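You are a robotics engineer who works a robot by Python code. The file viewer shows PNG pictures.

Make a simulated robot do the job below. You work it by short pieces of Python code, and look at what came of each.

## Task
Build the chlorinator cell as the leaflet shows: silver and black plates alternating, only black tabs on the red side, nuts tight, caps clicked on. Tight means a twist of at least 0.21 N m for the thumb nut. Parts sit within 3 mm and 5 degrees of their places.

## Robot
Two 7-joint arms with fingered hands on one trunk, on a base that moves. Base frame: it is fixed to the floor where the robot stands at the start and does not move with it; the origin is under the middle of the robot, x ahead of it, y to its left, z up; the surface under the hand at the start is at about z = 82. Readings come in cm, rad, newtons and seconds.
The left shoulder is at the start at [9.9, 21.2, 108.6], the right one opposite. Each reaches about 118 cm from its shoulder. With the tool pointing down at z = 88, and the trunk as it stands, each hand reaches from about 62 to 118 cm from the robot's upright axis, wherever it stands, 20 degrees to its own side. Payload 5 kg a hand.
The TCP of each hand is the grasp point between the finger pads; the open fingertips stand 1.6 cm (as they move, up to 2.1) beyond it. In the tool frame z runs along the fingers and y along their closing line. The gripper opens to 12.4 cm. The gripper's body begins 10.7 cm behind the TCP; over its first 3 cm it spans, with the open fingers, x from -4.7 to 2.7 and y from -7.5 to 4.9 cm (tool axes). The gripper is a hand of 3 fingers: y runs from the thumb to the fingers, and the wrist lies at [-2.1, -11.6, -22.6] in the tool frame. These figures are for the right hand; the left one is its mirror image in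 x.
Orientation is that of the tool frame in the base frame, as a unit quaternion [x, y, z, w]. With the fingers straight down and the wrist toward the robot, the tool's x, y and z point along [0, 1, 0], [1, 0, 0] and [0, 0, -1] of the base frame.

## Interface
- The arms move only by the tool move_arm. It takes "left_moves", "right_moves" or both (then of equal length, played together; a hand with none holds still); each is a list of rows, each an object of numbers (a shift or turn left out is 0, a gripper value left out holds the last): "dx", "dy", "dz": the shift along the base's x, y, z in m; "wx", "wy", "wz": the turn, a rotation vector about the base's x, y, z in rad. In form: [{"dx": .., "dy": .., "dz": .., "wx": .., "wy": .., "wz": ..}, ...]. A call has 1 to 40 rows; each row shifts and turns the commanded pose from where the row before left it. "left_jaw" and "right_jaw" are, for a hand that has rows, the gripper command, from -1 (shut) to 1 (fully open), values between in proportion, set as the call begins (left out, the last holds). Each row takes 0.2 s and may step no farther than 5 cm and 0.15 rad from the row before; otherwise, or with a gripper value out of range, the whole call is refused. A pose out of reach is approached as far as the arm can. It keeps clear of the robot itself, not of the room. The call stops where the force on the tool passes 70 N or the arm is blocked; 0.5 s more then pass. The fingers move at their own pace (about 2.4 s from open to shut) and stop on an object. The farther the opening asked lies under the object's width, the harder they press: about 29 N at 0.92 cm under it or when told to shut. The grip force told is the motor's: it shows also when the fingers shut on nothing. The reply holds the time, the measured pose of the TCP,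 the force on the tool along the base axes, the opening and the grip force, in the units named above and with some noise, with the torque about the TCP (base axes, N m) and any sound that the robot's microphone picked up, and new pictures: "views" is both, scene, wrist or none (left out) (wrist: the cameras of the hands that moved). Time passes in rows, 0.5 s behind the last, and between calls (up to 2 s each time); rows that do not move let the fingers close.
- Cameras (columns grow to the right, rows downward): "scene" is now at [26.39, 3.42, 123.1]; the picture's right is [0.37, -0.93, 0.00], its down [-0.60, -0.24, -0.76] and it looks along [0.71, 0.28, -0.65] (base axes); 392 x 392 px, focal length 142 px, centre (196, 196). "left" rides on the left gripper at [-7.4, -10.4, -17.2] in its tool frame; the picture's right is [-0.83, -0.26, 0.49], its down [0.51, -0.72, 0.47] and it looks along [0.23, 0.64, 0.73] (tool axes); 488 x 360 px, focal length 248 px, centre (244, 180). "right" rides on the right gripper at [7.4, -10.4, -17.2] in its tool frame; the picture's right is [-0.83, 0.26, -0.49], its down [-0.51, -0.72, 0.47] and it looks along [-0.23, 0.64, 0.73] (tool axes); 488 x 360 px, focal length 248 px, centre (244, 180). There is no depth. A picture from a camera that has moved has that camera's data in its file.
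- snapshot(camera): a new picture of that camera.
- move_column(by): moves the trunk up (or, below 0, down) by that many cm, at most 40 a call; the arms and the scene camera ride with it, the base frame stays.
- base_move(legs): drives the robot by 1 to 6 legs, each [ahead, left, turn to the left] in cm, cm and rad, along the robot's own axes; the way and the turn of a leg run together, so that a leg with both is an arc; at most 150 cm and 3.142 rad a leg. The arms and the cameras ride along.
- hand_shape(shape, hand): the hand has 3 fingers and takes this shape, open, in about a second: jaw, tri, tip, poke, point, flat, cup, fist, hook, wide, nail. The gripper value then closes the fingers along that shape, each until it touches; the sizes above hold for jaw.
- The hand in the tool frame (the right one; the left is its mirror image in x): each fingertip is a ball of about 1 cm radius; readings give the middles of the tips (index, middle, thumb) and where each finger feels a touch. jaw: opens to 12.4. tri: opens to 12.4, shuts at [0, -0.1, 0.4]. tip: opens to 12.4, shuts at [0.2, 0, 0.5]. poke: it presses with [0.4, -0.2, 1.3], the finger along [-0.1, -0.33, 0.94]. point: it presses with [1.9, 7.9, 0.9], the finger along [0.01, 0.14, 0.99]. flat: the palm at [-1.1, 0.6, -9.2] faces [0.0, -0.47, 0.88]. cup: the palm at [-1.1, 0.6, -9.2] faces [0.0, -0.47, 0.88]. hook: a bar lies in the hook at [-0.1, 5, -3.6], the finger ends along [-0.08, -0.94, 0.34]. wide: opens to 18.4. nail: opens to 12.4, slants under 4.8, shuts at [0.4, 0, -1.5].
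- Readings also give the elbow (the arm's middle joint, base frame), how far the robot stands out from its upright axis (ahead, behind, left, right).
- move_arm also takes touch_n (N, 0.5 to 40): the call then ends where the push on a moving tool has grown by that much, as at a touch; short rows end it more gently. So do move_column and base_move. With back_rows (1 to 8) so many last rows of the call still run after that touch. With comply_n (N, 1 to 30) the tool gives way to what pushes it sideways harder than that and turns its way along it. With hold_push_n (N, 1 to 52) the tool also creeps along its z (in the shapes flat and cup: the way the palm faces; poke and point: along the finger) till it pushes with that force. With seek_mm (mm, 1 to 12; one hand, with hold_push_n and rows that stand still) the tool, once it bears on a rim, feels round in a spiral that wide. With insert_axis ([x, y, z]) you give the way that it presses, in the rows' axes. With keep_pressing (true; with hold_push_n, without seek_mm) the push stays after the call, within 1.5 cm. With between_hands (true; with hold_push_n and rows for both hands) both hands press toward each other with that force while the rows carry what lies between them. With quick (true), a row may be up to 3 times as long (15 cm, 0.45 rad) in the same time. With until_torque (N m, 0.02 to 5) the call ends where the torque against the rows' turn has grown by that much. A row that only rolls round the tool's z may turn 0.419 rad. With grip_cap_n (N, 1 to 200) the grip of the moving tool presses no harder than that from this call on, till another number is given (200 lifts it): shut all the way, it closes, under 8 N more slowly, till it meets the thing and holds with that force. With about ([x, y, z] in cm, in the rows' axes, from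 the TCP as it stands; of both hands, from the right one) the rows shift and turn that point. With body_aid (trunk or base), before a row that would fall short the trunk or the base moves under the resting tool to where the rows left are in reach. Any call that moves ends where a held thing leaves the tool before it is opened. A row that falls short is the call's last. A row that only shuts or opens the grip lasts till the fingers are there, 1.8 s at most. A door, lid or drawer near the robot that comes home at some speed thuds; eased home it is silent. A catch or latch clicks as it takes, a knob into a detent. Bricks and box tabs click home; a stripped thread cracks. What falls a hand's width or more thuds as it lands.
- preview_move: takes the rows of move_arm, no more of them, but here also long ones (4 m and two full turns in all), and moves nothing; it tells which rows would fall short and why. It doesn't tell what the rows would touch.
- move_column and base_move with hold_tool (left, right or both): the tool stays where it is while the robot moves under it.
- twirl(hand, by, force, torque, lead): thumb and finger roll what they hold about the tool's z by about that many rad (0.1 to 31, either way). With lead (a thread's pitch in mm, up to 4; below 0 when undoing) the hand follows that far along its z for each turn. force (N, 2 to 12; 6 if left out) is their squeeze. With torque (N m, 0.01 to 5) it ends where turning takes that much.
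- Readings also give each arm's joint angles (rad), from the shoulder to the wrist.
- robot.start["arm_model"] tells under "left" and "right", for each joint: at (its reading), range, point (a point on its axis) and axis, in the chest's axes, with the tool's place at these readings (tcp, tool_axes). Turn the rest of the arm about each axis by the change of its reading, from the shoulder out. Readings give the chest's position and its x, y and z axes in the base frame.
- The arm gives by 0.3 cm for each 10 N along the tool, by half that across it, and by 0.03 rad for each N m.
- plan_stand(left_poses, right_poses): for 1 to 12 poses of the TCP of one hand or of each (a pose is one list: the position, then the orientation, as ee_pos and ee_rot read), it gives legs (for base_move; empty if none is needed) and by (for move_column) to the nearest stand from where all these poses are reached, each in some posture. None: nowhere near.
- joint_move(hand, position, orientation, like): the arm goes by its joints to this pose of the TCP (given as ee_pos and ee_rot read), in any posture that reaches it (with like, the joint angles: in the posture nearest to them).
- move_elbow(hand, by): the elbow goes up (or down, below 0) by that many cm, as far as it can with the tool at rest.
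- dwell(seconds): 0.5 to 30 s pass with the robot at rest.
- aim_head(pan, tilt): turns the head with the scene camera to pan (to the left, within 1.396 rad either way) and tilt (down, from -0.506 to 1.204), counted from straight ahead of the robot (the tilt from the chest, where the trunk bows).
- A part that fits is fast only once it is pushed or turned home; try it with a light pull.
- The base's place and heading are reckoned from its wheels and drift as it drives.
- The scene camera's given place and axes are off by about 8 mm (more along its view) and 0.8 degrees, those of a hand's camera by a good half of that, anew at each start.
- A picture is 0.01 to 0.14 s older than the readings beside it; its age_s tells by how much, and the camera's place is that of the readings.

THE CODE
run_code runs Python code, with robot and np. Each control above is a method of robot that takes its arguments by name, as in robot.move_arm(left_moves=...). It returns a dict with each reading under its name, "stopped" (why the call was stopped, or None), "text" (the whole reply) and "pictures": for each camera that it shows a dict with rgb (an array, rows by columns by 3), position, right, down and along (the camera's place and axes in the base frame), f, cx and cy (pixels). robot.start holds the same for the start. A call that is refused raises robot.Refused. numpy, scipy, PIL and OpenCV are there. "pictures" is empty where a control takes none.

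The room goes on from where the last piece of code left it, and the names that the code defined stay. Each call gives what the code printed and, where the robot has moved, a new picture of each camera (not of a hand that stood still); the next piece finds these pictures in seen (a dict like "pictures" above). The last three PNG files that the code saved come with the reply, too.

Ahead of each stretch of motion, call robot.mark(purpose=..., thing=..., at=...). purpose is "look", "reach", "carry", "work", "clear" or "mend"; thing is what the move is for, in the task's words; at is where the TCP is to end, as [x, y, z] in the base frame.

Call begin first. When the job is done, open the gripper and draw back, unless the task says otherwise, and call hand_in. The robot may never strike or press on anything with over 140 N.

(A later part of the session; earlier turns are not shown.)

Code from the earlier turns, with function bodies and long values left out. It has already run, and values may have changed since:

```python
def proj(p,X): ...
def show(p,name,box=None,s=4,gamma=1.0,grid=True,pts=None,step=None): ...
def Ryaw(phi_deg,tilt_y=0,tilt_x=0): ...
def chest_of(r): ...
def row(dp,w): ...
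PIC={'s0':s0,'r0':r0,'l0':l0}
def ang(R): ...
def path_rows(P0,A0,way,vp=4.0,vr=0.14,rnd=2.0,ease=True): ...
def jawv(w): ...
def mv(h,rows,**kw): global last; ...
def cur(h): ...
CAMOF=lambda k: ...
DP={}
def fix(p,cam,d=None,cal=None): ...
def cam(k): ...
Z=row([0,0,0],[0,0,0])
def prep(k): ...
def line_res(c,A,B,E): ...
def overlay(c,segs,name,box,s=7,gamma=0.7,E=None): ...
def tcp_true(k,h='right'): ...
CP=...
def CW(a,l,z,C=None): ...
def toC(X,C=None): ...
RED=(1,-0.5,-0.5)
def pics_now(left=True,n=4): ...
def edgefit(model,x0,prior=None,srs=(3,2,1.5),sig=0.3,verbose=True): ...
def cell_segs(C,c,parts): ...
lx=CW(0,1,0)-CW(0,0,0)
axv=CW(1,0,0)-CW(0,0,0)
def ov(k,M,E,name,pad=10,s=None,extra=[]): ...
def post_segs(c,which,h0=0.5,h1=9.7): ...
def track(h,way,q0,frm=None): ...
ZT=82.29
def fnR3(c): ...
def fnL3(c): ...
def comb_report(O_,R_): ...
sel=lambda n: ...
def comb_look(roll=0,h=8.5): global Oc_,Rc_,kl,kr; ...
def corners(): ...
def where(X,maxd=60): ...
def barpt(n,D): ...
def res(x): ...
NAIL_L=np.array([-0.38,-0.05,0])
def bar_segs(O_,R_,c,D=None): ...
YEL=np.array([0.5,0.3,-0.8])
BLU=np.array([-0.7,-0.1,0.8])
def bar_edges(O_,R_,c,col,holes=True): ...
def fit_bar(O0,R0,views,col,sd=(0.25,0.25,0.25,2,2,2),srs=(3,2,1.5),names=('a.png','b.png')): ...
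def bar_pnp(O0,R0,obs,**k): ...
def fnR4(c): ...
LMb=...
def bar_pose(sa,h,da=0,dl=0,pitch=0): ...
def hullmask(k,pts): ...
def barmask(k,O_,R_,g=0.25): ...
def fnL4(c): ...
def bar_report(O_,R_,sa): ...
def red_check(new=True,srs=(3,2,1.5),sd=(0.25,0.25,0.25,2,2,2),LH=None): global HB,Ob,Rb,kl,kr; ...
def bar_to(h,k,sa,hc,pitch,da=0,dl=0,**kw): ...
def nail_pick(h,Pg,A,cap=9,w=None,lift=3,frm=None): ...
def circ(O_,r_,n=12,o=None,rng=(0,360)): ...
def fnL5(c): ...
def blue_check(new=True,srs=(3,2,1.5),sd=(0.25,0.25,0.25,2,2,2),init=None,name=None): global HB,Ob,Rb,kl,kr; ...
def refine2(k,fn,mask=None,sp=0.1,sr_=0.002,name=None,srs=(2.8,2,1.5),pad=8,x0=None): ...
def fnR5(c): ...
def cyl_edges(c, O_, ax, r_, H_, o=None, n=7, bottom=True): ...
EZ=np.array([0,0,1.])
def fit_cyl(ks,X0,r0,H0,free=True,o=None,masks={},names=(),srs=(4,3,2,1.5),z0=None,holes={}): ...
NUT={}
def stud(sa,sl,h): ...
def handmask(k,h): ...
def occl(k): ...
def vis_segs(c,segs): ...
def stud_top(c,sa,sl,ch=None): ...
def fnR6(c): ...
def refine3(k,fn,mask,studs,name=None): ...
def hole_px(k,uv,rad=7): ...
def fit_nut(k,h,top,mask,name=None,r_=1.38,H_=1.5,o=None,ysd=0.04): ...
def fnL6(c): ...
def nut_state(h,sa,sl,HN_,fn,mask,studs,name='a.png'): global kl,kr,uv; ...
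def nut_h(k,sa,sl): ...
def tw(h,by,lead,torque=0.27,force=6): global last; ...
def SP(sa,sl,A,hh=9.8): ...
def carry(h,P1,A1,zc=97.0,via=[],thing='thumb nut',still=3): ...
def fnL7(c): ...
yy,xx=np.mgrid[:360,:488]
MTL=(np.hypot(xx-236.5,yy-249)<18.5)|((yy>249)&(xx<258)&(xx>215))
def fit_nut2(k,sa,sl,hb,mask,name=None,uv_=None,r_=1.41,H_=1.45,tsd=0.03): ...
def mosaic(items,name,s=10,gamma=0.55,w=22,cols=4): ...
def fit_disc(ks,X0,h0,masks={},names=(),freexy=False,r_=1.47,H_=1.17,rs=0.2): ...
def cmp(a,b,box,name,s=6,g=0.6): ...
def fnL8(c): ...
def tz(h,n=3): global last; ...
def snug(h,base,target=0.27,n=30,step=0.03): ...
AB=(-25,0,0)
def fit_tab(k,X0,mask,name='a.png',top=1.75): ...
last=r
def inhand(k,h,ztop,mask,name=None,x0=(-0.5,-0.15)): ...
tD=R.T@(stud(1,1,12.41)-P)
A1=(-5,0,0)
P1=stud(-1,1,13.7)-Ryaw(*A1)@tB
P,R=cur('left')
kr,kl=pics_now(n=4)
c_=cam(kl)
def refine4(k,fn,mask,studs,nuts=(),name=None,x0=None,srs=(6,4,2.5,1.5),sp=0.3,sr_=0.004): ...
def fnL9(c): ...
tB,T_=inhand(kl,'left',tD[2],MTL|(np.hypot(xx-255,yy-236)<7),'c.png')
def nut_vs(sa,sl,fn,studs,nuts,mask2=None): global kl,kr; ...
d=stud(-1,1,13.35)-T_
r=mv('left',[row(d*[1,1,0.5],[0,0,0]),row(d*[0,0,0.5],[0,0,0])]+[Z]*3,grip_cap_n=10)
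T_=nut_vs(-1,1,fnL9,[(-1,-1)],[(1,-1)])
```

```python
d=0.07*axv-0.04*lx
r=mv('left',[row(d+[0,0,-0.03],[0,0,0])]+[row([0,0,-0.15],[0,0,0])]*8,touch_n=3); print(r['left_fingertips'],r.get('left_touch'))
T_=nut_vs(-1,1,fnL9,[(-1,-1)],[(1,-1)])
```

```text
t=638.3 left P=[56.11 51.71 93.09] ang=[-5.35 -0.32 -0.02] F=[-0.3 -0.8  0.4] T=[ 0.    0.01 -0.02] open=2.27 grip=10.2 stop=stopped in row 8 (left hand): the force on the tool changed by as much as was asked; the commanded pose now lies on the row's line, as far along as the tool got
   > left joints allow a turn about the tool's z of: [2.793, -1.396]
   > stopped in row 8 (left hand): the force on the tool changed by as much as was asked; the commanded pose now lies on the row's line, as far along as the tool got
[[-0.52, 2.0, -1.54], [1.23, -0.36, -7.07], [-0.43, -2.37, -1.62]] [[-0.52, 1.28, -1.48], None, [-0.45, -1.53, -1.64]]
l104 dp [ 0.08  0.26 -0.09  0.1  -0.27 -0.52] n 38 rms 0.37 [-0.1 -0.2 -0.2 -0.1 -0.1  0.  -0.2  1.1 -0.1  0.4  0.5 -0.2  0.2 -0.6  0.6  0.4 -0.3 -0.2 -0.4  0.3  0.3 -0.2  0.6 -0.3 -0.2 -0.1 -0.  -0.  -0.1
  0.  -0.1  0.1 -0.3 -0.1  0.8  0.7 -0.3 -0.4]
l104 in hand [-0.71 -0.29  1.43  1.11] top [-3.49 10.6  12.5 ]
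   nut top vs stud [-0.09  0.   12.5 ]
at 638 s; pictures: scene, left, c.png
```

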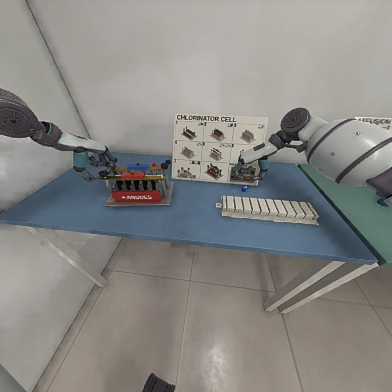

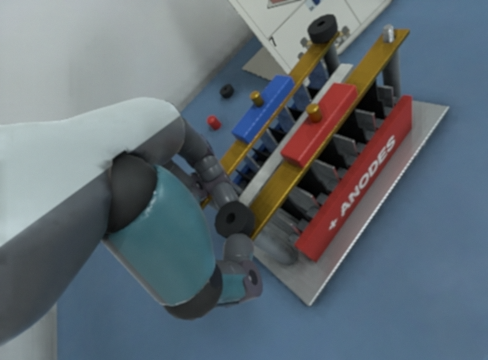

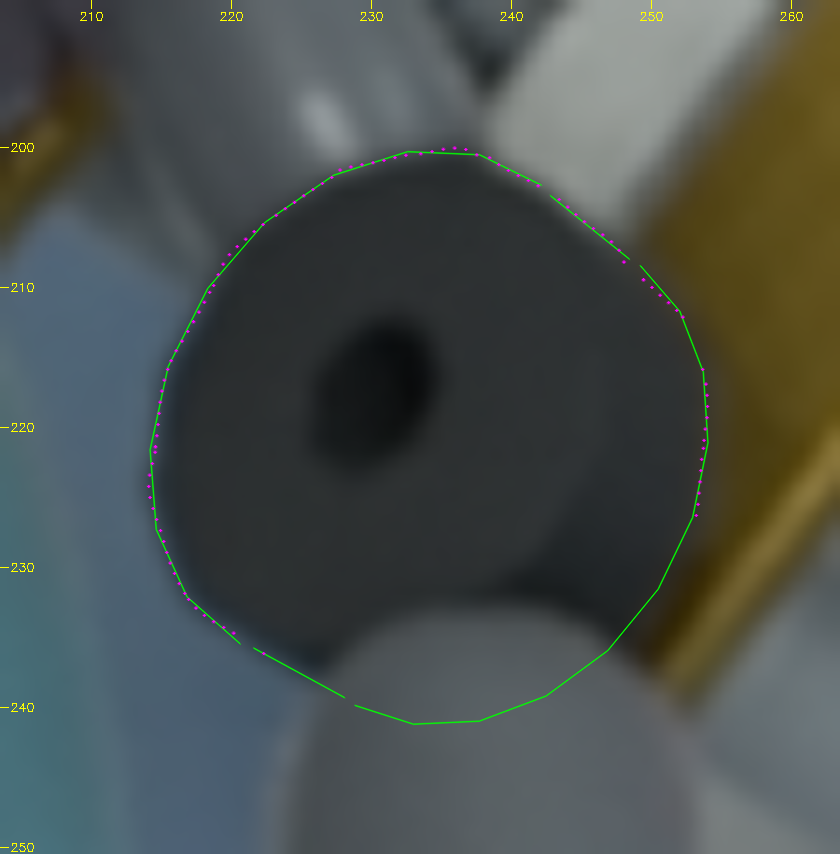

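```python
robot.mark(purpose='work',thing='thumb nut on the near left stud',at=list(map(float,cur('left')[0]-[0,0,0.25])))
r=tw('left',15.5,0.7)
def top_h(sa,sl,fn,studs,nuts,h0=12.0):
    global kr,kl
    k0=kl; kr,kl=pics_now(n=4); refine4(kl,fn,LMb,studs,nuts,None,x0=DP.get(k0),srs=(4,2.5,1.5))
    x=fit_disc([kl],stud(sa,sl,11),CP['z0']+h0,masks={kl:MTL},names=['b.png'],r_=1.44,H_=1.14); P,R=tcp_true(kl,'left'); print('top in tool',R.T@(np.r_[x[:3]]-P)); return x
x=top_h(-1,1,fnL9,[(-1,-1)],[(1,-1)])
```

```text
t=693.7 left P=[56.18 51.75 92.9 ] ang=[-5.27 -0.49 -0.02] F=[ 0.5  0.2 -0.5] T=[0.02 0.   0.03] open=3.05 grip=0.0 stop=None
   > fingers rolled: 15.481
   > strokes: 28
    fingers rolled: 15.481 | strokes: 28
l105 dp [-0.    0.29 -0.12  0.17 -0.36 -0.54] n 38 rms 0.43 [-0.1 -0.3 -0.2 -0.3 -0.4 -0.  -0.2  1.1 -0.2 -0.3  0.6 -0.2  0.3 -0.7  0.7 -1.1  0.5 -0.1 -0.3  0.4  0.4 -0.2  0.7 -0.1 -0.2 -0.2 -0.  -0.1 -0.
 -0.  -0.1  0.1 -0.3 -0.2  0.9  0.6 -0.2 -0.1]
['l105'] xy [55.96 51.02] top z 95.17 h 11.99 above table 12.88 r,H [1.43 1.22] rms 0.42 n 106
top in tool [-0.79 -0.27 -2.35]
at 694 s; pictures: scene, left, b.png
```

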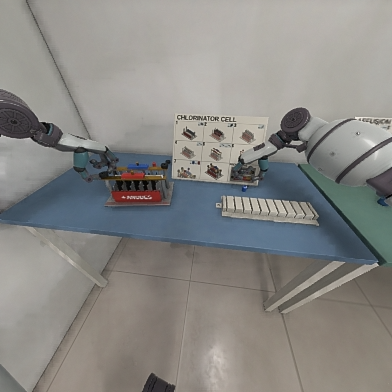

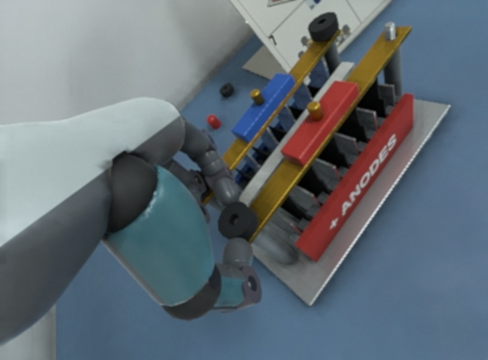

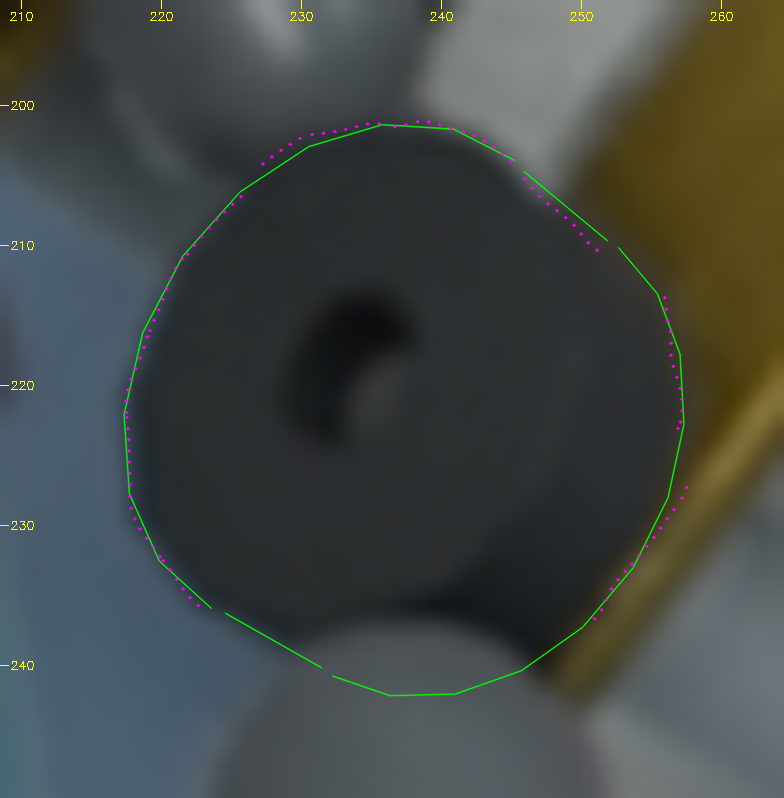

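```python
print(last['left_fingertips']); P,R=tcp_true(kl,'left'); tt=R.T@(x[:3]-P); d=R@((tt-[-0.45,-0.17,0])*[1,1,0]); print(d)
r=mv('left',[row(d,[0,0,0]),Z],grip_cap_n=25); print(r['left_fingertips'],r.get('left_touch'))
r=tw('left',6,0.7,torque=0.1,force=10); print(r['left_fingertips'])
x=top_h(-1,1,fnL9,[(-1,-1)],[(1,-1)],h0=11.9)
```

```text
[[-0.71, 2.38, -1.45], [1.13, -0.22, -6.19], [-0.18, -2.68, -1.6]]
[-0.13 -0.32  0.  ]
t=694.3 left P=[56.14 51.54 92.93] ang=[-5.35 -0.25  0.07] F=[ 0.4 -0.2  0.3] T=[0.02 0.01 0.02] open=3.25 grip=0.2 stop=None
   > left joints allow a turn about the tool's z of: [2.967, -1.396]
[[-0.38, 2.72, -1.4], [1.25, -0.41, -5.74], [-0.18, -2.83, -1.55]] None
t=709.3 left P=[56.13 51.57 92.88] ang=[-5.27 -0.32 -0.01] F=[-0.3 -0.3 -0.4] T=[ 0.02 -0.01 -0.01] open=2.9 grip=0.0 stop=the twist at the wrist rose to the torque asked for
   > fingers rolled: 3.403
   > strokes: 6
   > stopped: the twist at the wrist rose to the torque asked for
    fingers rolled: 3.403 | strokes: 6 | stopped: the twist at the wrist rose to the torque asked for
[[-1.32, 2.44, -1.51], [1.28, -0.37, -6.16], [0.51, -2.51, -1.63]]
l106 dp [-0.    0.16  0.03  0.15 -0.32 -0.47] n 37 rms 0.41 [-0.2 -0.2 -0.2 -0.1 -0.  -0.2  1.1 -0.2  0.3  0.6 -0.2  0.3 -0.7  0.5  0.4  1.3 -0.1 -0.3  0.3  0.3 -0.2  0.4 -0.2 -0.2 -0.2 -0.  -0.  -0.   0.
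 -0.2  0.2 -0.2 -0.2  0.6  0.5  0.  -0.5]
['l106'] xy [55.99 50.96] top z 95.05 h 11.88 above table 12.76 r,H [1.51 1.01] rms 0.43 n 80
top in tool [-0.51 -0.14 -2.29]
at 709 s; pictures: scene, left, b.png
```

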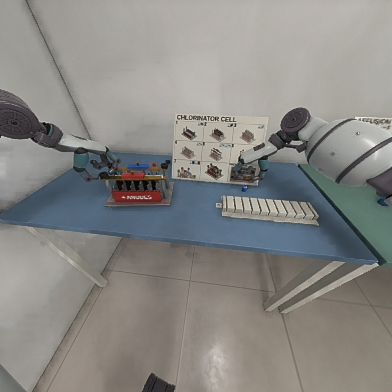

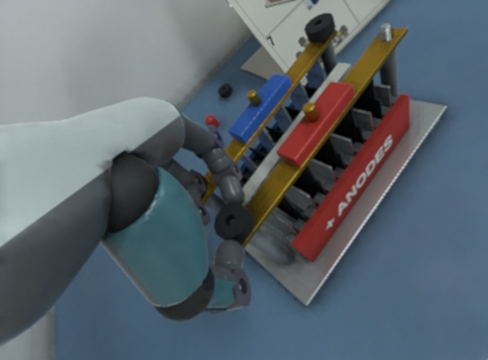

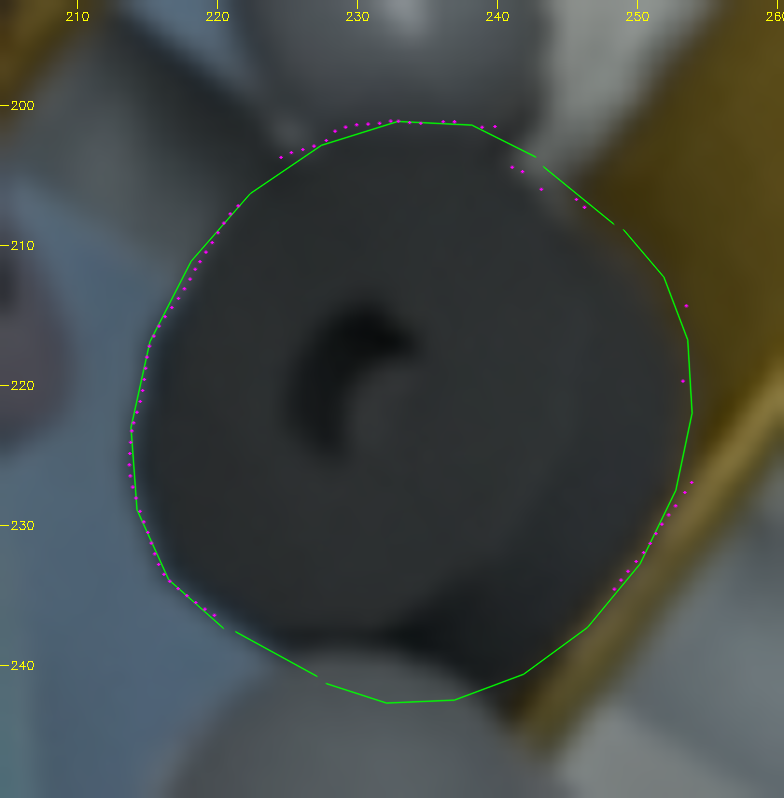

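```python
r=mv('left',[Z],jaw=jawv(3.3)); print(r['left_fingertips'])
r=mv('left',[Z]*3,jaw=-1,grip_cap_n=25); print(r['left_fingertips'],r.get('left_touch'))
b=(2*tz('left',2)+r['left_torque'][2])/3
r=snug('left',b,target=0.31,n=40); t_=tz('left',4); print(r['left_elbow'])
kr,kl=pics_now(n=3); show(PIC[kl],'a.png',(180,170,290,280),s=8,gamma=0.6)
```

```text
t=709.6 left P=[56.13 51.57 92.89] ang=[-5.19 -0.32 -0.01] F=[-0.2  0.   0. ] T=[ 0.01  0.01 -0.02] open=3.13 grip=0.1 stop=None
   > left joints allow a turn about the tool's z of: [2.967, -1.396]
[[-0.51, 2.53, -1.36], [1.31, -0.48, -5.75], [-0.2, -2.58, -1.57]]
t=711.2 left P=[56.08 51.64 92.85] ang=[-5.11 -0.4  -0.1 ] F=[-0.3  1.3 -1. ] T=[-0.04 -0.02  0.13] open=2.27 grip=24.8 stop=None
   > left joints allow a turn about the tool's z of: [2.967, -1.396]
[[-0.53, 1.96, -1.52], [1.19, -0.46, -6.76], [-0.32, -2.29, -1.67]] [[-0.62, 1.45, -1.5], None, [-0.29, -1.42, -1.65]]
   Tz [0.12, 0.12] mean 0.120 F [-0.52, 2.06, 0.3] touch [[-0.58, 1.4, -1.52], None, [-0.29, -1.53, -1.71]]
t=720.0 left P=[56.2  51.2  92.88] ang=[-47.55  -0.07   0.15] F=[-0.7  0.7  0.8] T=[ 0.   -0.08  0.27] open=2.14 grip=25.0 stop=stopped in row 26 (left hand): the torque grew by the amount asked; the commanded pose is now the measured one
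   > left joints allow a turn about the tool's z of: [2.269, -2.094]
   > stopped in row 26 (left hand): the torque grew by the amount asked; the commanded pose is now the measured one
[[-0.62, 2.02, -1.51], [1.26, -0.3, -7.07], [-0.41, -2.31, -1.71]] [[-0.57, 1.39, -1.49], None, [-0.35, -1.59, -1.67]]
   Tz [0.3, 0.31, 0.3, 0.3] mean 0.302 F [-0.17, -0.14, -0.17] touch [[-0.52, 1.32, -1.47], None, [-0.43, -1.44, -1.66]]
[7.13, 69.04, 108.05]
at 722 s; pictures: scene, left, a.png
```

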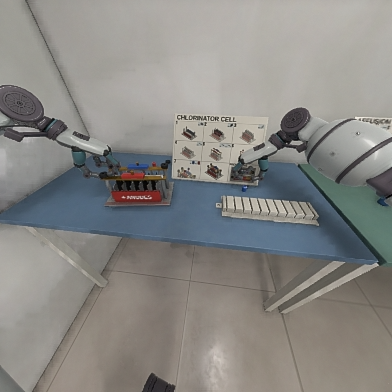

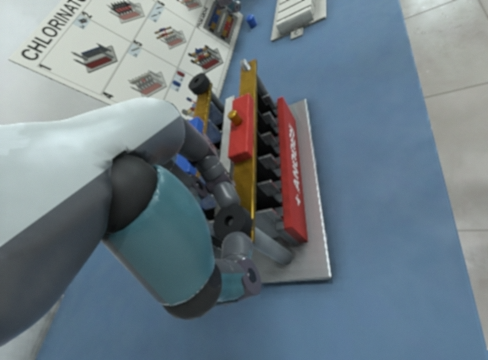

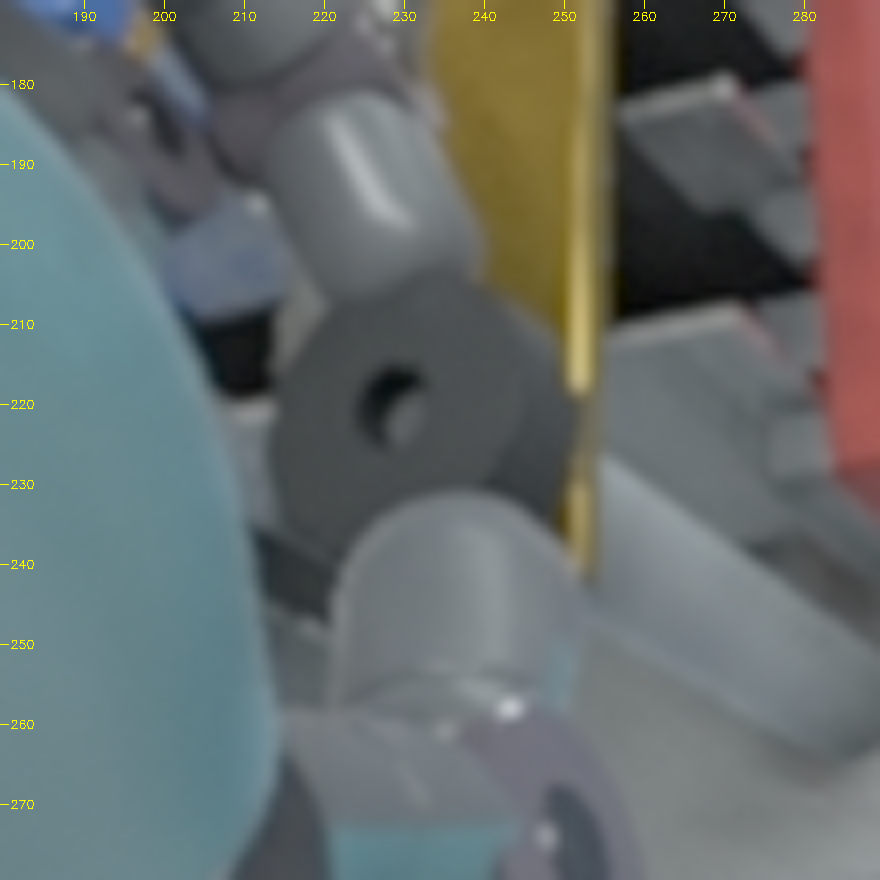

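```python
xs=[fit_tab(k_,NUT['C'],LMb,'a.png')[:2] for k_ in ('l92','l93','l103','l104')]; NUT['C']=np.mean(xs,0); print(NUT['C'])
ch=chest_of(last); P,R=cur('left'); A=ang(R); AC=(-16,0,0); PhC=np.r_[NUT['C'][:2],ZT+3.6]-Ryaw(*AC)@NAIL_L
wl=[(P+[0,0,4.8],A),(np.array([72,52,98.]),(-32,0,0)),(PhC+[-3,1,8],(-18,0,0)),(PhC,AC)]
q=track('left',wl,np.array(last['left_joint angles']))
robot.mark(purpose='reach',thing='last thumb nut',at=list(map(float,PhC)))
rows=[Z]*2+path_rows(P,A,wl,vp=3.5,vr=0.13,rnd=2.5)+[Z]*2
r=mv('left',rows,jaw=jawv(3.9)); print(r['left_elbow'],r['left_joint angles'])
kr,kl=pics_now(n=4); xC=fit_tab(kl,NUT['C'],LMb); show(PIC[kl],'b.png',s=2)
```

```text
l92 [91.95 46.66  1.41  1.2 ]
l93 [91.99 46.68  1.4   1.16]
l103 [92.08 46.48  1.4   1.17]
l104 [92.13 46.48  1.4   1.17]
[92.04 46.57]
   left q [ 1.85  0.96 -0.98  1.28  1.32 -1.14 -0.05] err 0.00 margin 0.86 worst 0.55 elbow [ 39.  59. 100.] wrist [ 82.  52. 108.] camclear 10.9
t=727.2 left P=[92.29 47.13 85.9 ] ang=[-16.58  -0.09   0.07] F=[ 0.9  0.2 -0.6] T=[ 0.   -0.01 -0.06] open=3.93 grip=0.0 stop=None
   > left joints allow a turn about the tool's z of: [1.222, -2.793]
[38.07, 60.07, 108.39] [2.213, 1.016, -1.576, 1.267, 1.606, -0.93, -0.047]
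l108 [91.91 46.48  1.45  1.07]
at 727 s; pictures: scene, left, a.png, b.png
```

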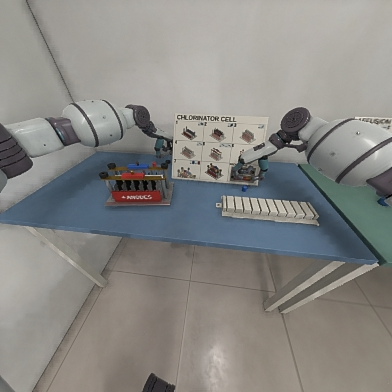

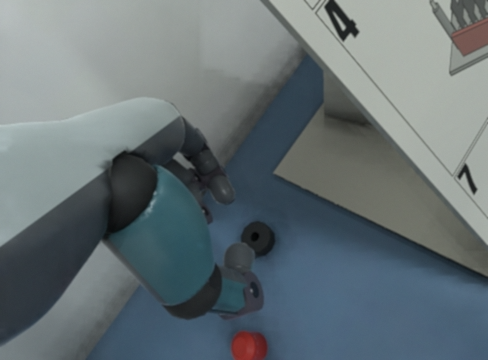

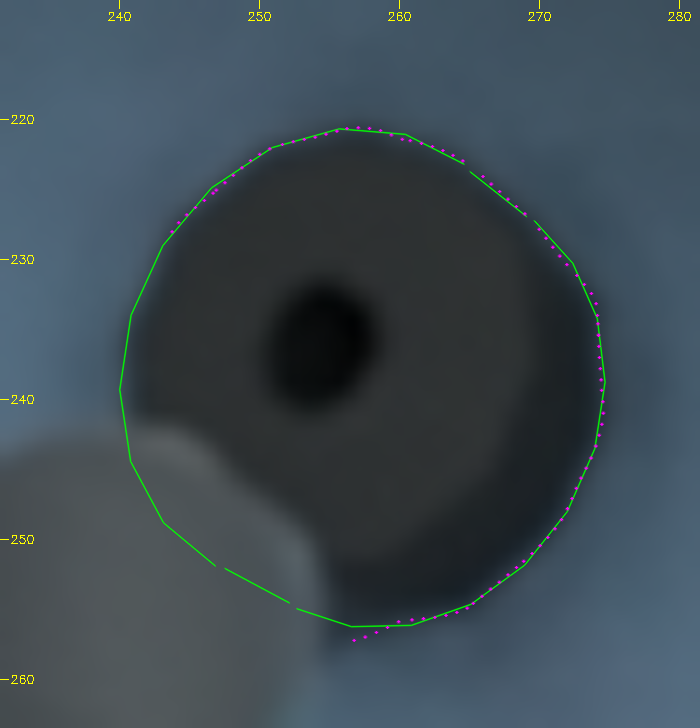

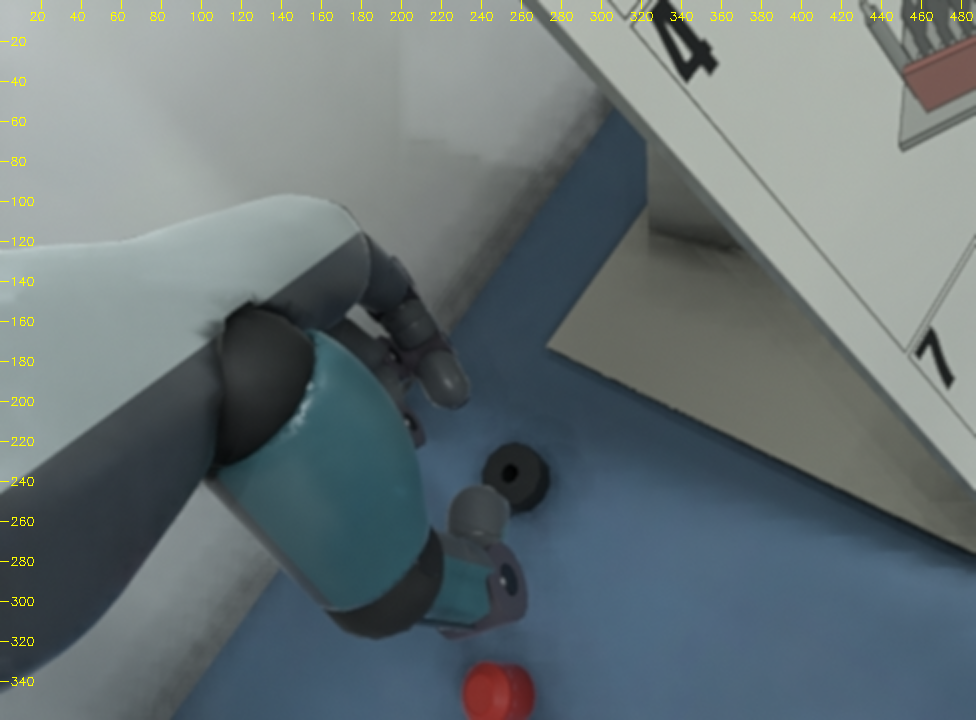

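```python
Pg=np.r_[xC[:2],ZT]-Ryaw(*AC)@np.array([-0.38,-0.1,0])
robot.mark(purpose='reach',thing='last thumb nut',at=list(map(float,Pg-[0,0,0.7])))
r=nail_pick('left',Pg,AC,cap=8,lift=0); print(r['left_elbow'])
kr,kl=pics_now(n=3); tC,_=inhand(kl,'left',tD[2],MTL,'a.png')
```

```text
t=728.1 left P=[92.13 47.1  82.67] ang=[-15.69   0.09  -0.07] F=[-0.3  0.  -0.1] T=[-0.02  0.01 -0.01] open=3.93 grip=0.0 stop=None
   > left joints allow a turn about the tool's z of: [1.222, -2.793]
trim [ 0.04  0.04 -0.  ]
t=729.9 left P=[92.22 47.04 81.51] ang=[-15.69   0.11  -0.23] F=[-0.6 -0.1  0.9] T=[-0.03 -0.03  0.  ] open=3.92 grip=0.1 stop=stopped in row 6 (left hand): the force on the tool changed by as much as was asked; the commanded pose now lies on the row's line, as far along as the tool got
   > left joints allow a turn about the tool's z of: [1.222, -2.793]
   > stopped in row 6 (left hand): the force on the tool changed by as much as was asked; the commanded pose now lies on the row's line, as far along as the tool got
[[-0.91, 2.4, -0.41], None, None]
t=732.0 left P=[92.05 46.99 81.52] ang=[-15.69   0.11  -0.23] F=[0.  0.7 3.7] T=[-0.03 -0.03  0.02] open=2.39 grip=8.4 stop=None
   > left joints allow a turn about the tool's z of: [1.222, -2.793]
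[[-0.56, 2.09, -1.43], [1.25, -0.45, -7.01], [-0.27, -2.41, -1.57]] [[-0.67, 1.33, -1.13], None, [-0.27, -1.65, -1.63]]
[37.82, 60.13, 106.99]
l109 in hand [-0.38 -0.26  1.45  1.12] top [27.81 -7.26  0.96]
at 732 s; pictures: scene, left, a.png
```

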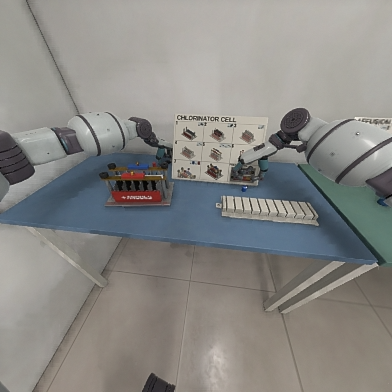

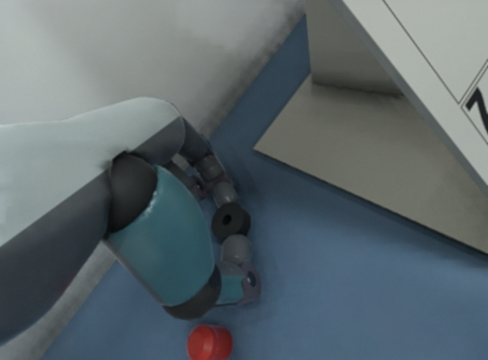

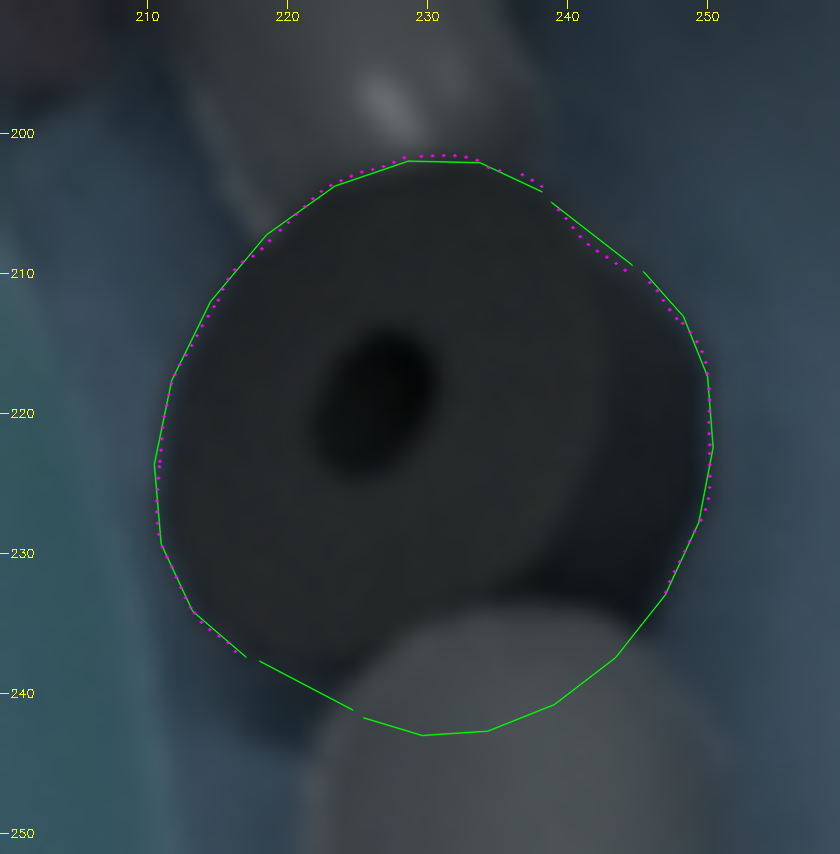

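```python
A1=(-5,0,0); P1=stud(-1,-1,13.7)-Ryaw(*A1)@tC-[0.15,0.2,0]; P,R=cur('left'); ch=chest_of(last)
via=[(P+[-2,0.5,10],AC),(np.array([77,44,98.5]),(-10,0,0))]
q=track('left',via+[(P1,A1)],np.array(last['left_joint angles']))
r=carry('left',P1,A1,zc=97.5,via=via); print(r['left_fingertips'],r.get('left_touch'),r['left_elbow'],r['left_joint angles'])
kr,kl=pics_now(n=4); print(kl)
c_=cam(kl); overlay(c_,[(A,B) for A,B,o in fnL9(c_) if min((A-c_['position'])@c_['along'],(B-c_['position'])@c_['along'])>3]+[(A,B,(0,255,255)) for sa in (-1,1) for sl in (-1,) for z_ in (10.15,11.3) for A,B,o in circ(stud(sa,sl,z_),0.4,10)],'a.png',(100,0,488,360),3,0.7)
```

```text
left q [ 1.91  1.33 -1.03  2.26  1.2  -1.37  0.83] err 0.00 margin 0.26 worst 0.26 elbow [ 24.  67. 106.] wrist [ 53.  35. 117.] camclear 10.9
22
t=736.5 left P=[64.4  31.87 94.08] ang=[-5.35  0.05  0.57] F=[0.5 0.2 0.7] T=[ 0.02 -0.02 -0.01] open=2.31 grip=8.2 stop=None
   > left joints allow a turn about the tool's z of: [3.665, -2.094]
[[-0.56, 2.09, -1.43], [1.25, -0.33, -7.01], [-0.27, -2.41, -1.57]] [[-0.33, 1.52, -1.4], None, [-0.28, -1.61, -1.58]] [23.56, 67.1, 110.91] [2.353, 1.356, -1.529, 2.251, 1.246, -1.262, 0.857]
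l110
at 737 s; pictures: scene, left, a.png
```

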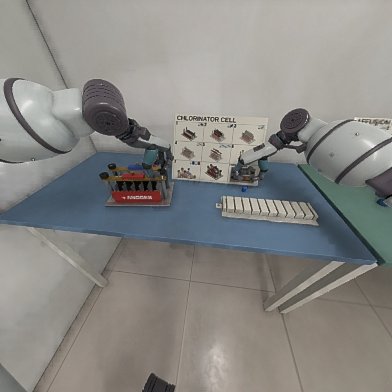

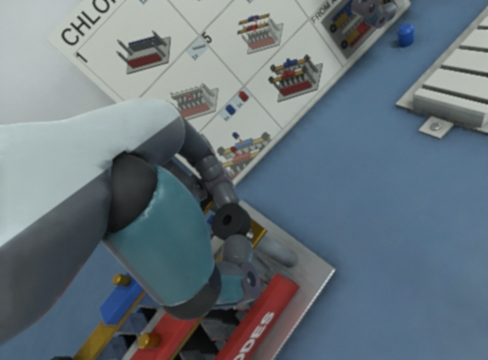

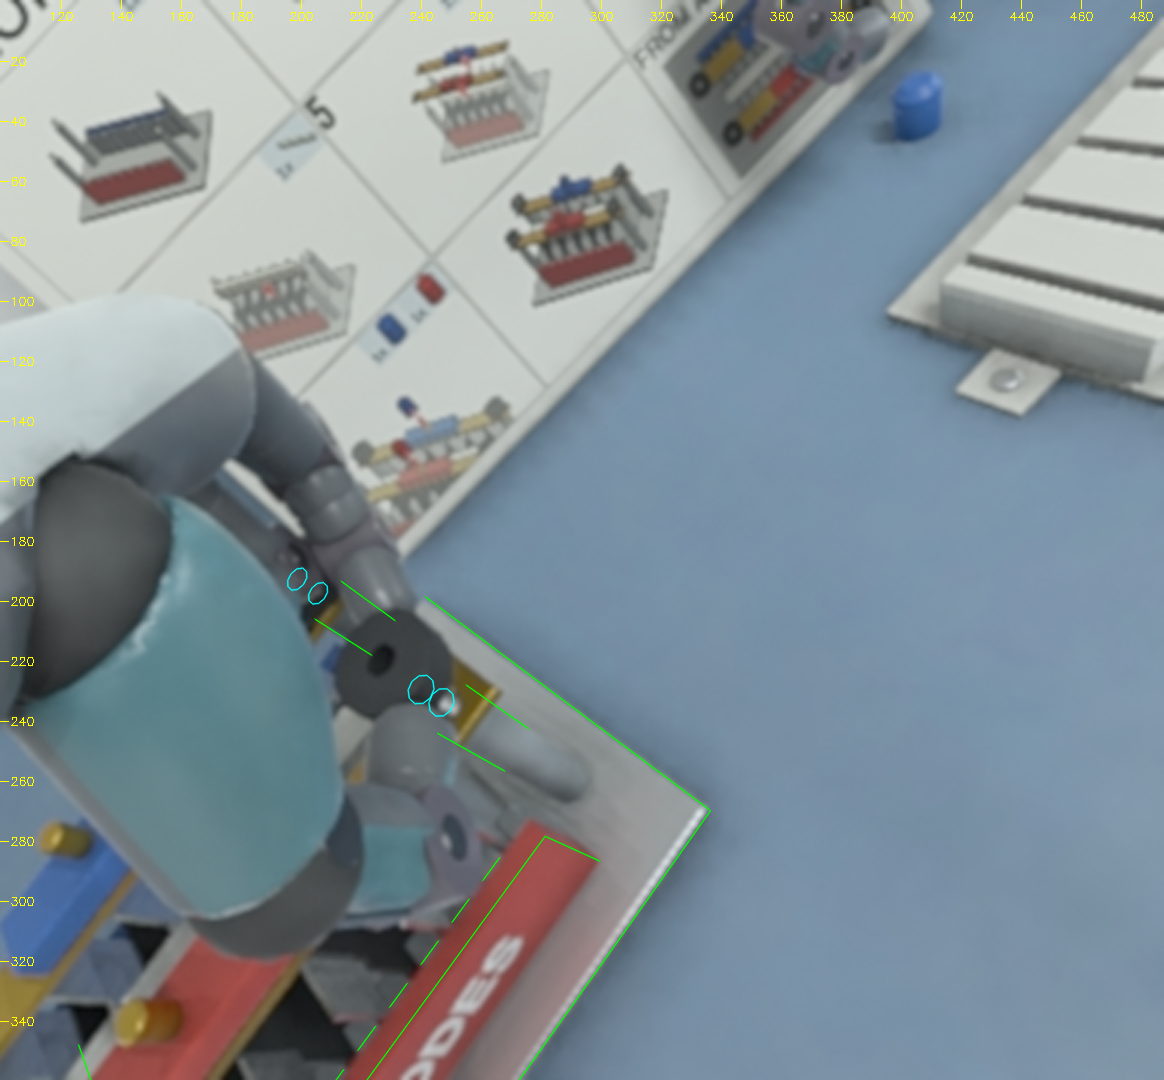

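```python
def fit_pin(ks,sa,names=(),chn=None):
    o=dict(ch=chn,minG=3)
    def m_(x): return [(c,A,B,oo) for k,c in [(k,prep(k)) for k in ks] for A,B,oo in cyl_edges(c,CW(x[0],x[1],x[4]),EZ,x[2],x[3]-x[4],o,n=6)]
    x,E=edgefit(m_,[sa*3.4,0,0.5,12.7,11.4],lambda x:np.r_[(x[2]-0.5)/0.1,(x[4]-11.4)/0.2],srs=(3,2,1.5),verbose=False); M=m_(x)
    rs=np.concatenate([line_res(*s_[:3],e) for s_,e in zip(M,E) if len(e)]); print(sa,'a,l,r,top,base',x,'rms %.2f n %d'%(np.sqrt((rs**2).mean()),len(rs)))
    for k,nm in zip(ks,names): ov(k,M,E,nm,pad=8,s=14)
    return x
print(YEL,RED,BLU)
for k_ in ('l90','l92','l93'): refine4(k_,fnL9,LMb,[(-1,1),(-1,-1)],[(1,-1)],x0=DP[k_],srs=(3,2,1.5))
refine4('l96',fnL8,LMb,[(-1,1),(-1,-1)],[(1,-1)],x0=DP['l96'],srs=(3,2,1.5))
PINR=fit_pin(['l92','l96','l104','l93','l106'],-1,['a.png','b.png'],np.array([0,1.,0]))
PINB=fit_pin(['l92','l95','l104','l93','l106'],1,['c.png'],np.array([0.5,0.5,-1.]))
```

```text
[ 0.5  0.3 -0.8] (1, -0.5, -0.5) [-0.7 -0.1  0.8]
l90 dp [-0.09  0.11 -0.08 -0.1  -0.26 -0.  ] n 43 rms 0.41 [-0.1 -0.1 -0.1 -0.1 -0.1 -0.   0.  -0.   0.   0.1  1.1 -0.1  0.5 -0.7 -0.7 -0.9 -1.  -0.1  0.1  0.2 -0.1  0.5  0.8  0.6 -0.8  0.2  0.2  0.1 -0.3
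  0.1  0.1 -0.  -0.  -0.1  0.  -0.  -0.1 -0.2 -0.1  0.1  0.7  0.4  0.1]
l92 dp [-0.23  0.06 -0.05  0.01 -0.26 -0.03] n 41 rms 0.41 [-0.2 -0.  -0.1 -0.1 -0.  -0.  -0.   0.   0.   0.1  1.1 -0.   0.9 -0.7 -1.  -0.9  0.   0.2  0.4 -0.1  0.5  0.8  0.6 -0.8  0.1  0.1 -0.4  0.   0.1
  0.  -0.   0.  -0.1 -0.  -0.1 -0.  -0.1 -0.1 -0.3  0.2  0. ]
l93 dp [-0.18  0.1  -0.01  0.06 -0.24 -0.01] n 40 rms 0.43 [-0.  -0.1 -0.1 -0.  -0.   0.  -0.  -0.   0.   0.1  1.1 -0.2  0.7 -0.7 -0.3 -1.   0.1  0.1  0.5 -0.1  0.5  0.8  0.7 -0.8  0.6 -0.4  0.1  0.1  0.1
  0.1  0.1 -0.   0.1 -0.2  0.2 -0.3  0.5  1.   0.3  0.3]
l96 dp [ 0.    0.27  0.06 -0.2  -0.23 -0.49] n 31 rms 0.42 [-0.2  0.4  0.2  0.4  0.4 -0.3 -0.   0.1  0.1 -0.   0.7 -0.2  0.7  0.5 -0.1  0.8 -0.2 -0.3 -0.   0.2  0.6 -0.5 -0.1 -0.3  0.3 -0.5 -0.2  0.7  0.9
 -0.3 -0.5]
-1 a,l,r,top,base [-3.52  0.02  0.48 12.92 11.59] rms 0.48 n 306
1 a,l,r,top,base [ 3.47  0.08  0.43 12.82 11.56] rms 0.17 n 273
at 737 s; pictures: a.png, b.png, c.png
```

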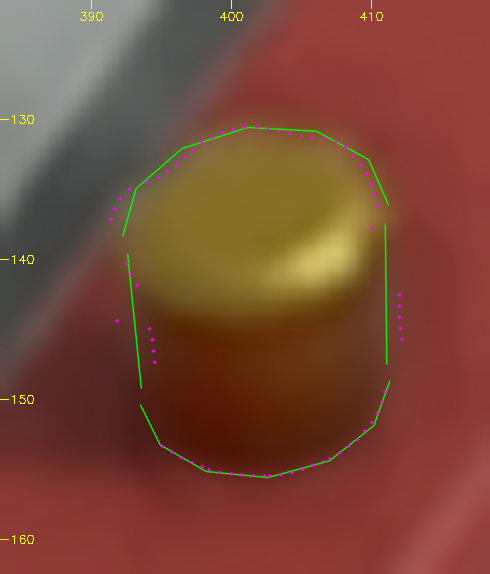

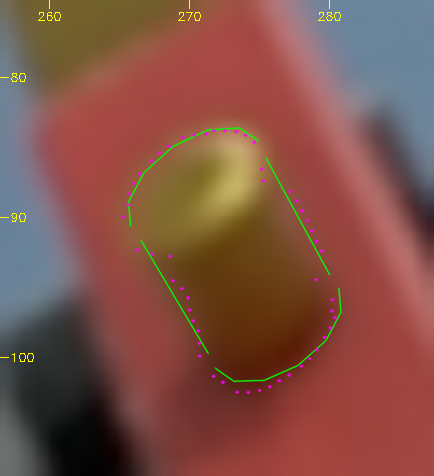

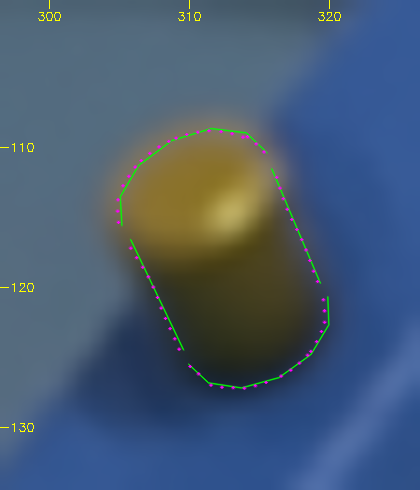

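```python
GRN=np.array([0,1.,0]); YB=np.array([0.5,0.5,-1.])
def clipseg(c,segs,zmin=4):
    out=[]
    for A,B,o in segs:
        ts=np.linspace(0,1,41); Pp=A[None]+ts[:,None]*(B-A)[None]; ok=[(p-c['position'])@c['along']>zmin and 3<proj(c,p)[0]<484 and 3<proj(c,p)[1]<356 for p in Pp]
        if sum(ok)>2: i=np.where(ok)[0]; out.append((Pp[i[0]],Pp[i[-1]],o))
    return out
def pin_edges(c,sa):
    x=PINR if sa<0 else PINB
    return cyl_edges(c,CW(x[0],x[1],x[4]),EZ,x[2],x[3]-x[4],dict(ch=GRN if sa<0 else YB,minG=3),n=4)
def refine5(k,segs,name=None,x0=None,srs=(4,2.5,1.5),sp=0.3,sr_=0.004):
    prep(k)
    def m_(x):
        c=fix(PIC[k],CAMOF(k),x); return [(c,A,B,o) for A,B,o in segs(c)]
    x,E=edgefit(m_,np.zeros(6) if x0 is None else x0,lambda x:np.r_[x[:3]/sp,x[3:]/sr_],srs=srs,verbose=False); DP[k]=x; M=m_(x)
    rs=np.array([np.median(line_res(*s[:3],e)) for s,e in zip(M,E) if len(e)]); print(k,'dp',x*[1,1,1,57,57,57],'n',len(rs),'rms',round(float(np.sqrt((rs**2).mean())),2),np.round(rs,1))
    if name: ov(k,M,E,name,pad=15,extra=[(A,B,(0,255,255)) for z_ in (10.15,11.3) for A,B,o in circ(stud(-1,-1,z_),0.4,10)])
c0=cam(kl)
S_C=clipseg(c0,cell_segs(CP,c0,['rti','bN','rtoC','rRv','rRt','bRall']))
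MK_C=LMb|barmask(kl,*bar_pose(-1,9.8),g=0.2)
def segC(c): return [(A,B,dict(o,mask=MK_C,**({'srmax':9} if 'srmax' in o else {}))) for A,B,o in S_C+post_segs(c,[(-1,-1,0.8,6)])]+pin_edges(c,-1)+pin_edges(c,1)
refine5(kl,segC,'a.png')
q=proj(cam(kl),stud(-1,-1,10.4)); tC,T_=inhand(kl,'left',-2.62,MTL|(np.hypot(xx-q[0],yy-q[1])<6.5),'c.png'); print(toC(T_)-[-3.4,-10.6,0])
```

```text
l110 dp [-0.24  0.24  0.13 -0.12 -0.13 -1.08] n 28 rms 0.4 [-0.5 -0.6  0.   0.7 -0.3  0.6  0.8  0.2  0.  -0.2  0.3  0.4  0.1  0.1  0.9  0.1  0.2  0.7 -0.2  0.   0.1 -0.1 -0.2 -0.2 -0.2  0.  -0.  -0.6]
l110 in hand [-0.37 -0.24  1.43  1.12] top [ -3.54 -10.64  13.57]
[-0.14 -0.04 13.57]
at 737 s; pictures: a.png, c.png
```

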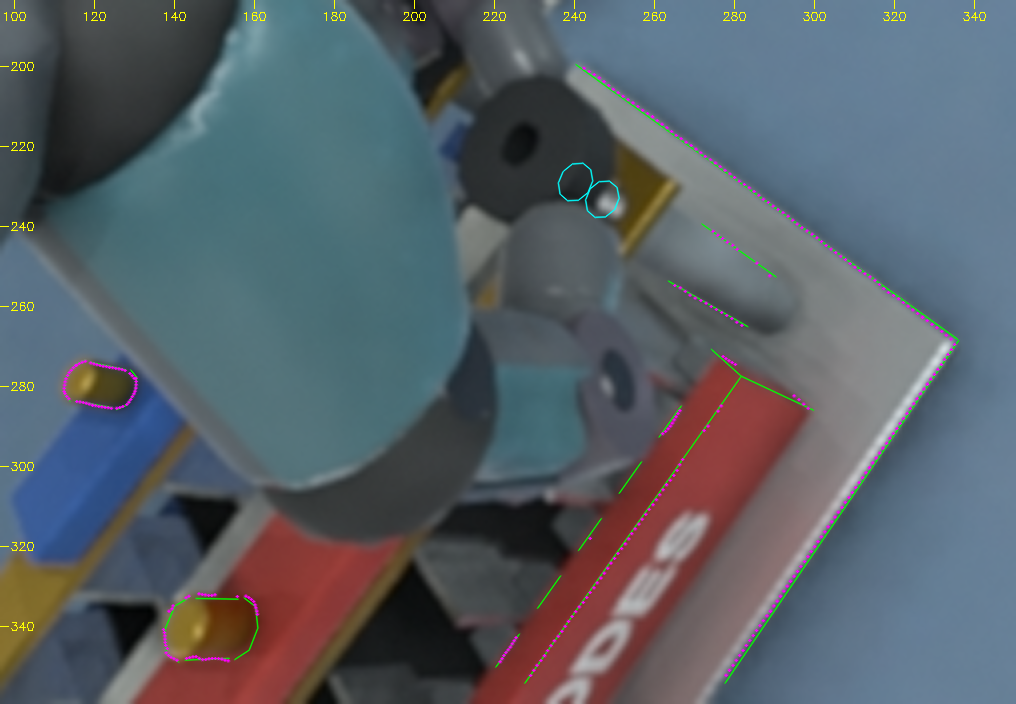

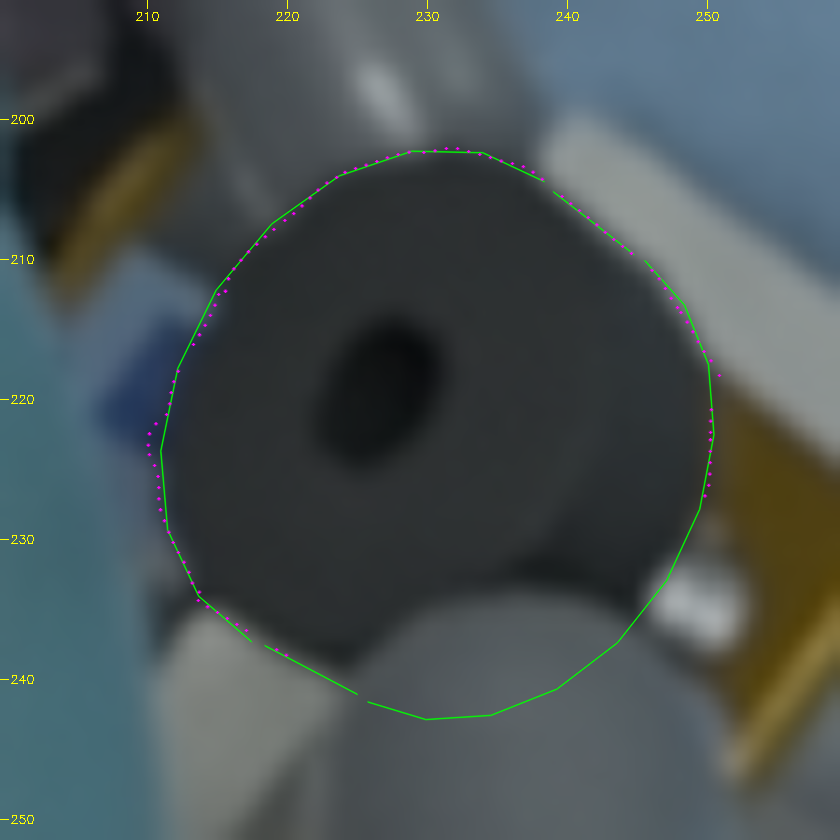

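```python
d=0.11*axv+0.04*lx
r=mv('left',[row(d+[0,0,-0.15],[0,0,0])]+[row([0,0,-0.15],[0,0,0])]*10,touch_n=3,grip_cap_n=10); print(r['left_fingertips'],r.get('left_touch'))
def nutC(ztop=-2.6):
    global kr,kl,MK_C
    k0=kl; kr,kl=pics_now(n=4); DP[kl]=DP[k0]; MK_C=LMb|barmask(kl,*bar_pose(-1,9.8),g=0.2); refine5(kl,segC,None,x0=DP[k0])
    q=proj(cam(kl),stud(-1,-1,10.4)); t_,T_=inhand(kl,'left',ztop,MTL|(np.hypot(xx-q[0],yy-q[1])<6.5),'c.png'); print('top vs stud',toC(T_)-[-3.4,-10.6,0]); return T_
T_=nutC()
```

```text
t=739.0 left P=[64.33 31.81 93.11] ang=[-5.35 -0.11  0.56] F=[-0.5  0.9  0.6] T=[ 0.   -0.03 -0.01] open=2.44 grip=8.8 stop=stopped in row 10 (left hand): the force on the tool changed by as much as was asked; the commanded pose now lies on the row's line, as far along as the tool got
   > left joints allow a turn about the tool's z of: [3.665, -2.094]
   > stopped in row 10 (left hand): the force on the tool changed by as much as was asked; the commanded pose now lies on the row's line, as far along as the tool got
[[-0.5, 2.06, -1.46], [1.31, -0.15, -7.09], [-0.42, -2.4, -1.55]] [[-0.5, 1.39, -1.49], None, [-0.28, -1.56, -1.6]]
l111 dp [-0.33  0.19  0.1   0.08 -0.49 -1.24] n 27 rms 0.44 [-0.5  0.5 -0.6 -0.1  0.5  0.3 -0.  -0.1  0.6  0.2  0.6 -0.3  0.2 -0.2 -1.4  0.7  0.8 -0.2  0.   0.2  0.1 -0.1 -0.2 -0.1  0.1  0.1 -0.2]
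l111 in hand [-0.33 -0.19  1.45  1.63] top [ -3.57 -10.59  12.44]
top vs stud [-0.17  0.01 12.44]
at 739 s; pictures: scene, left, c.png
```

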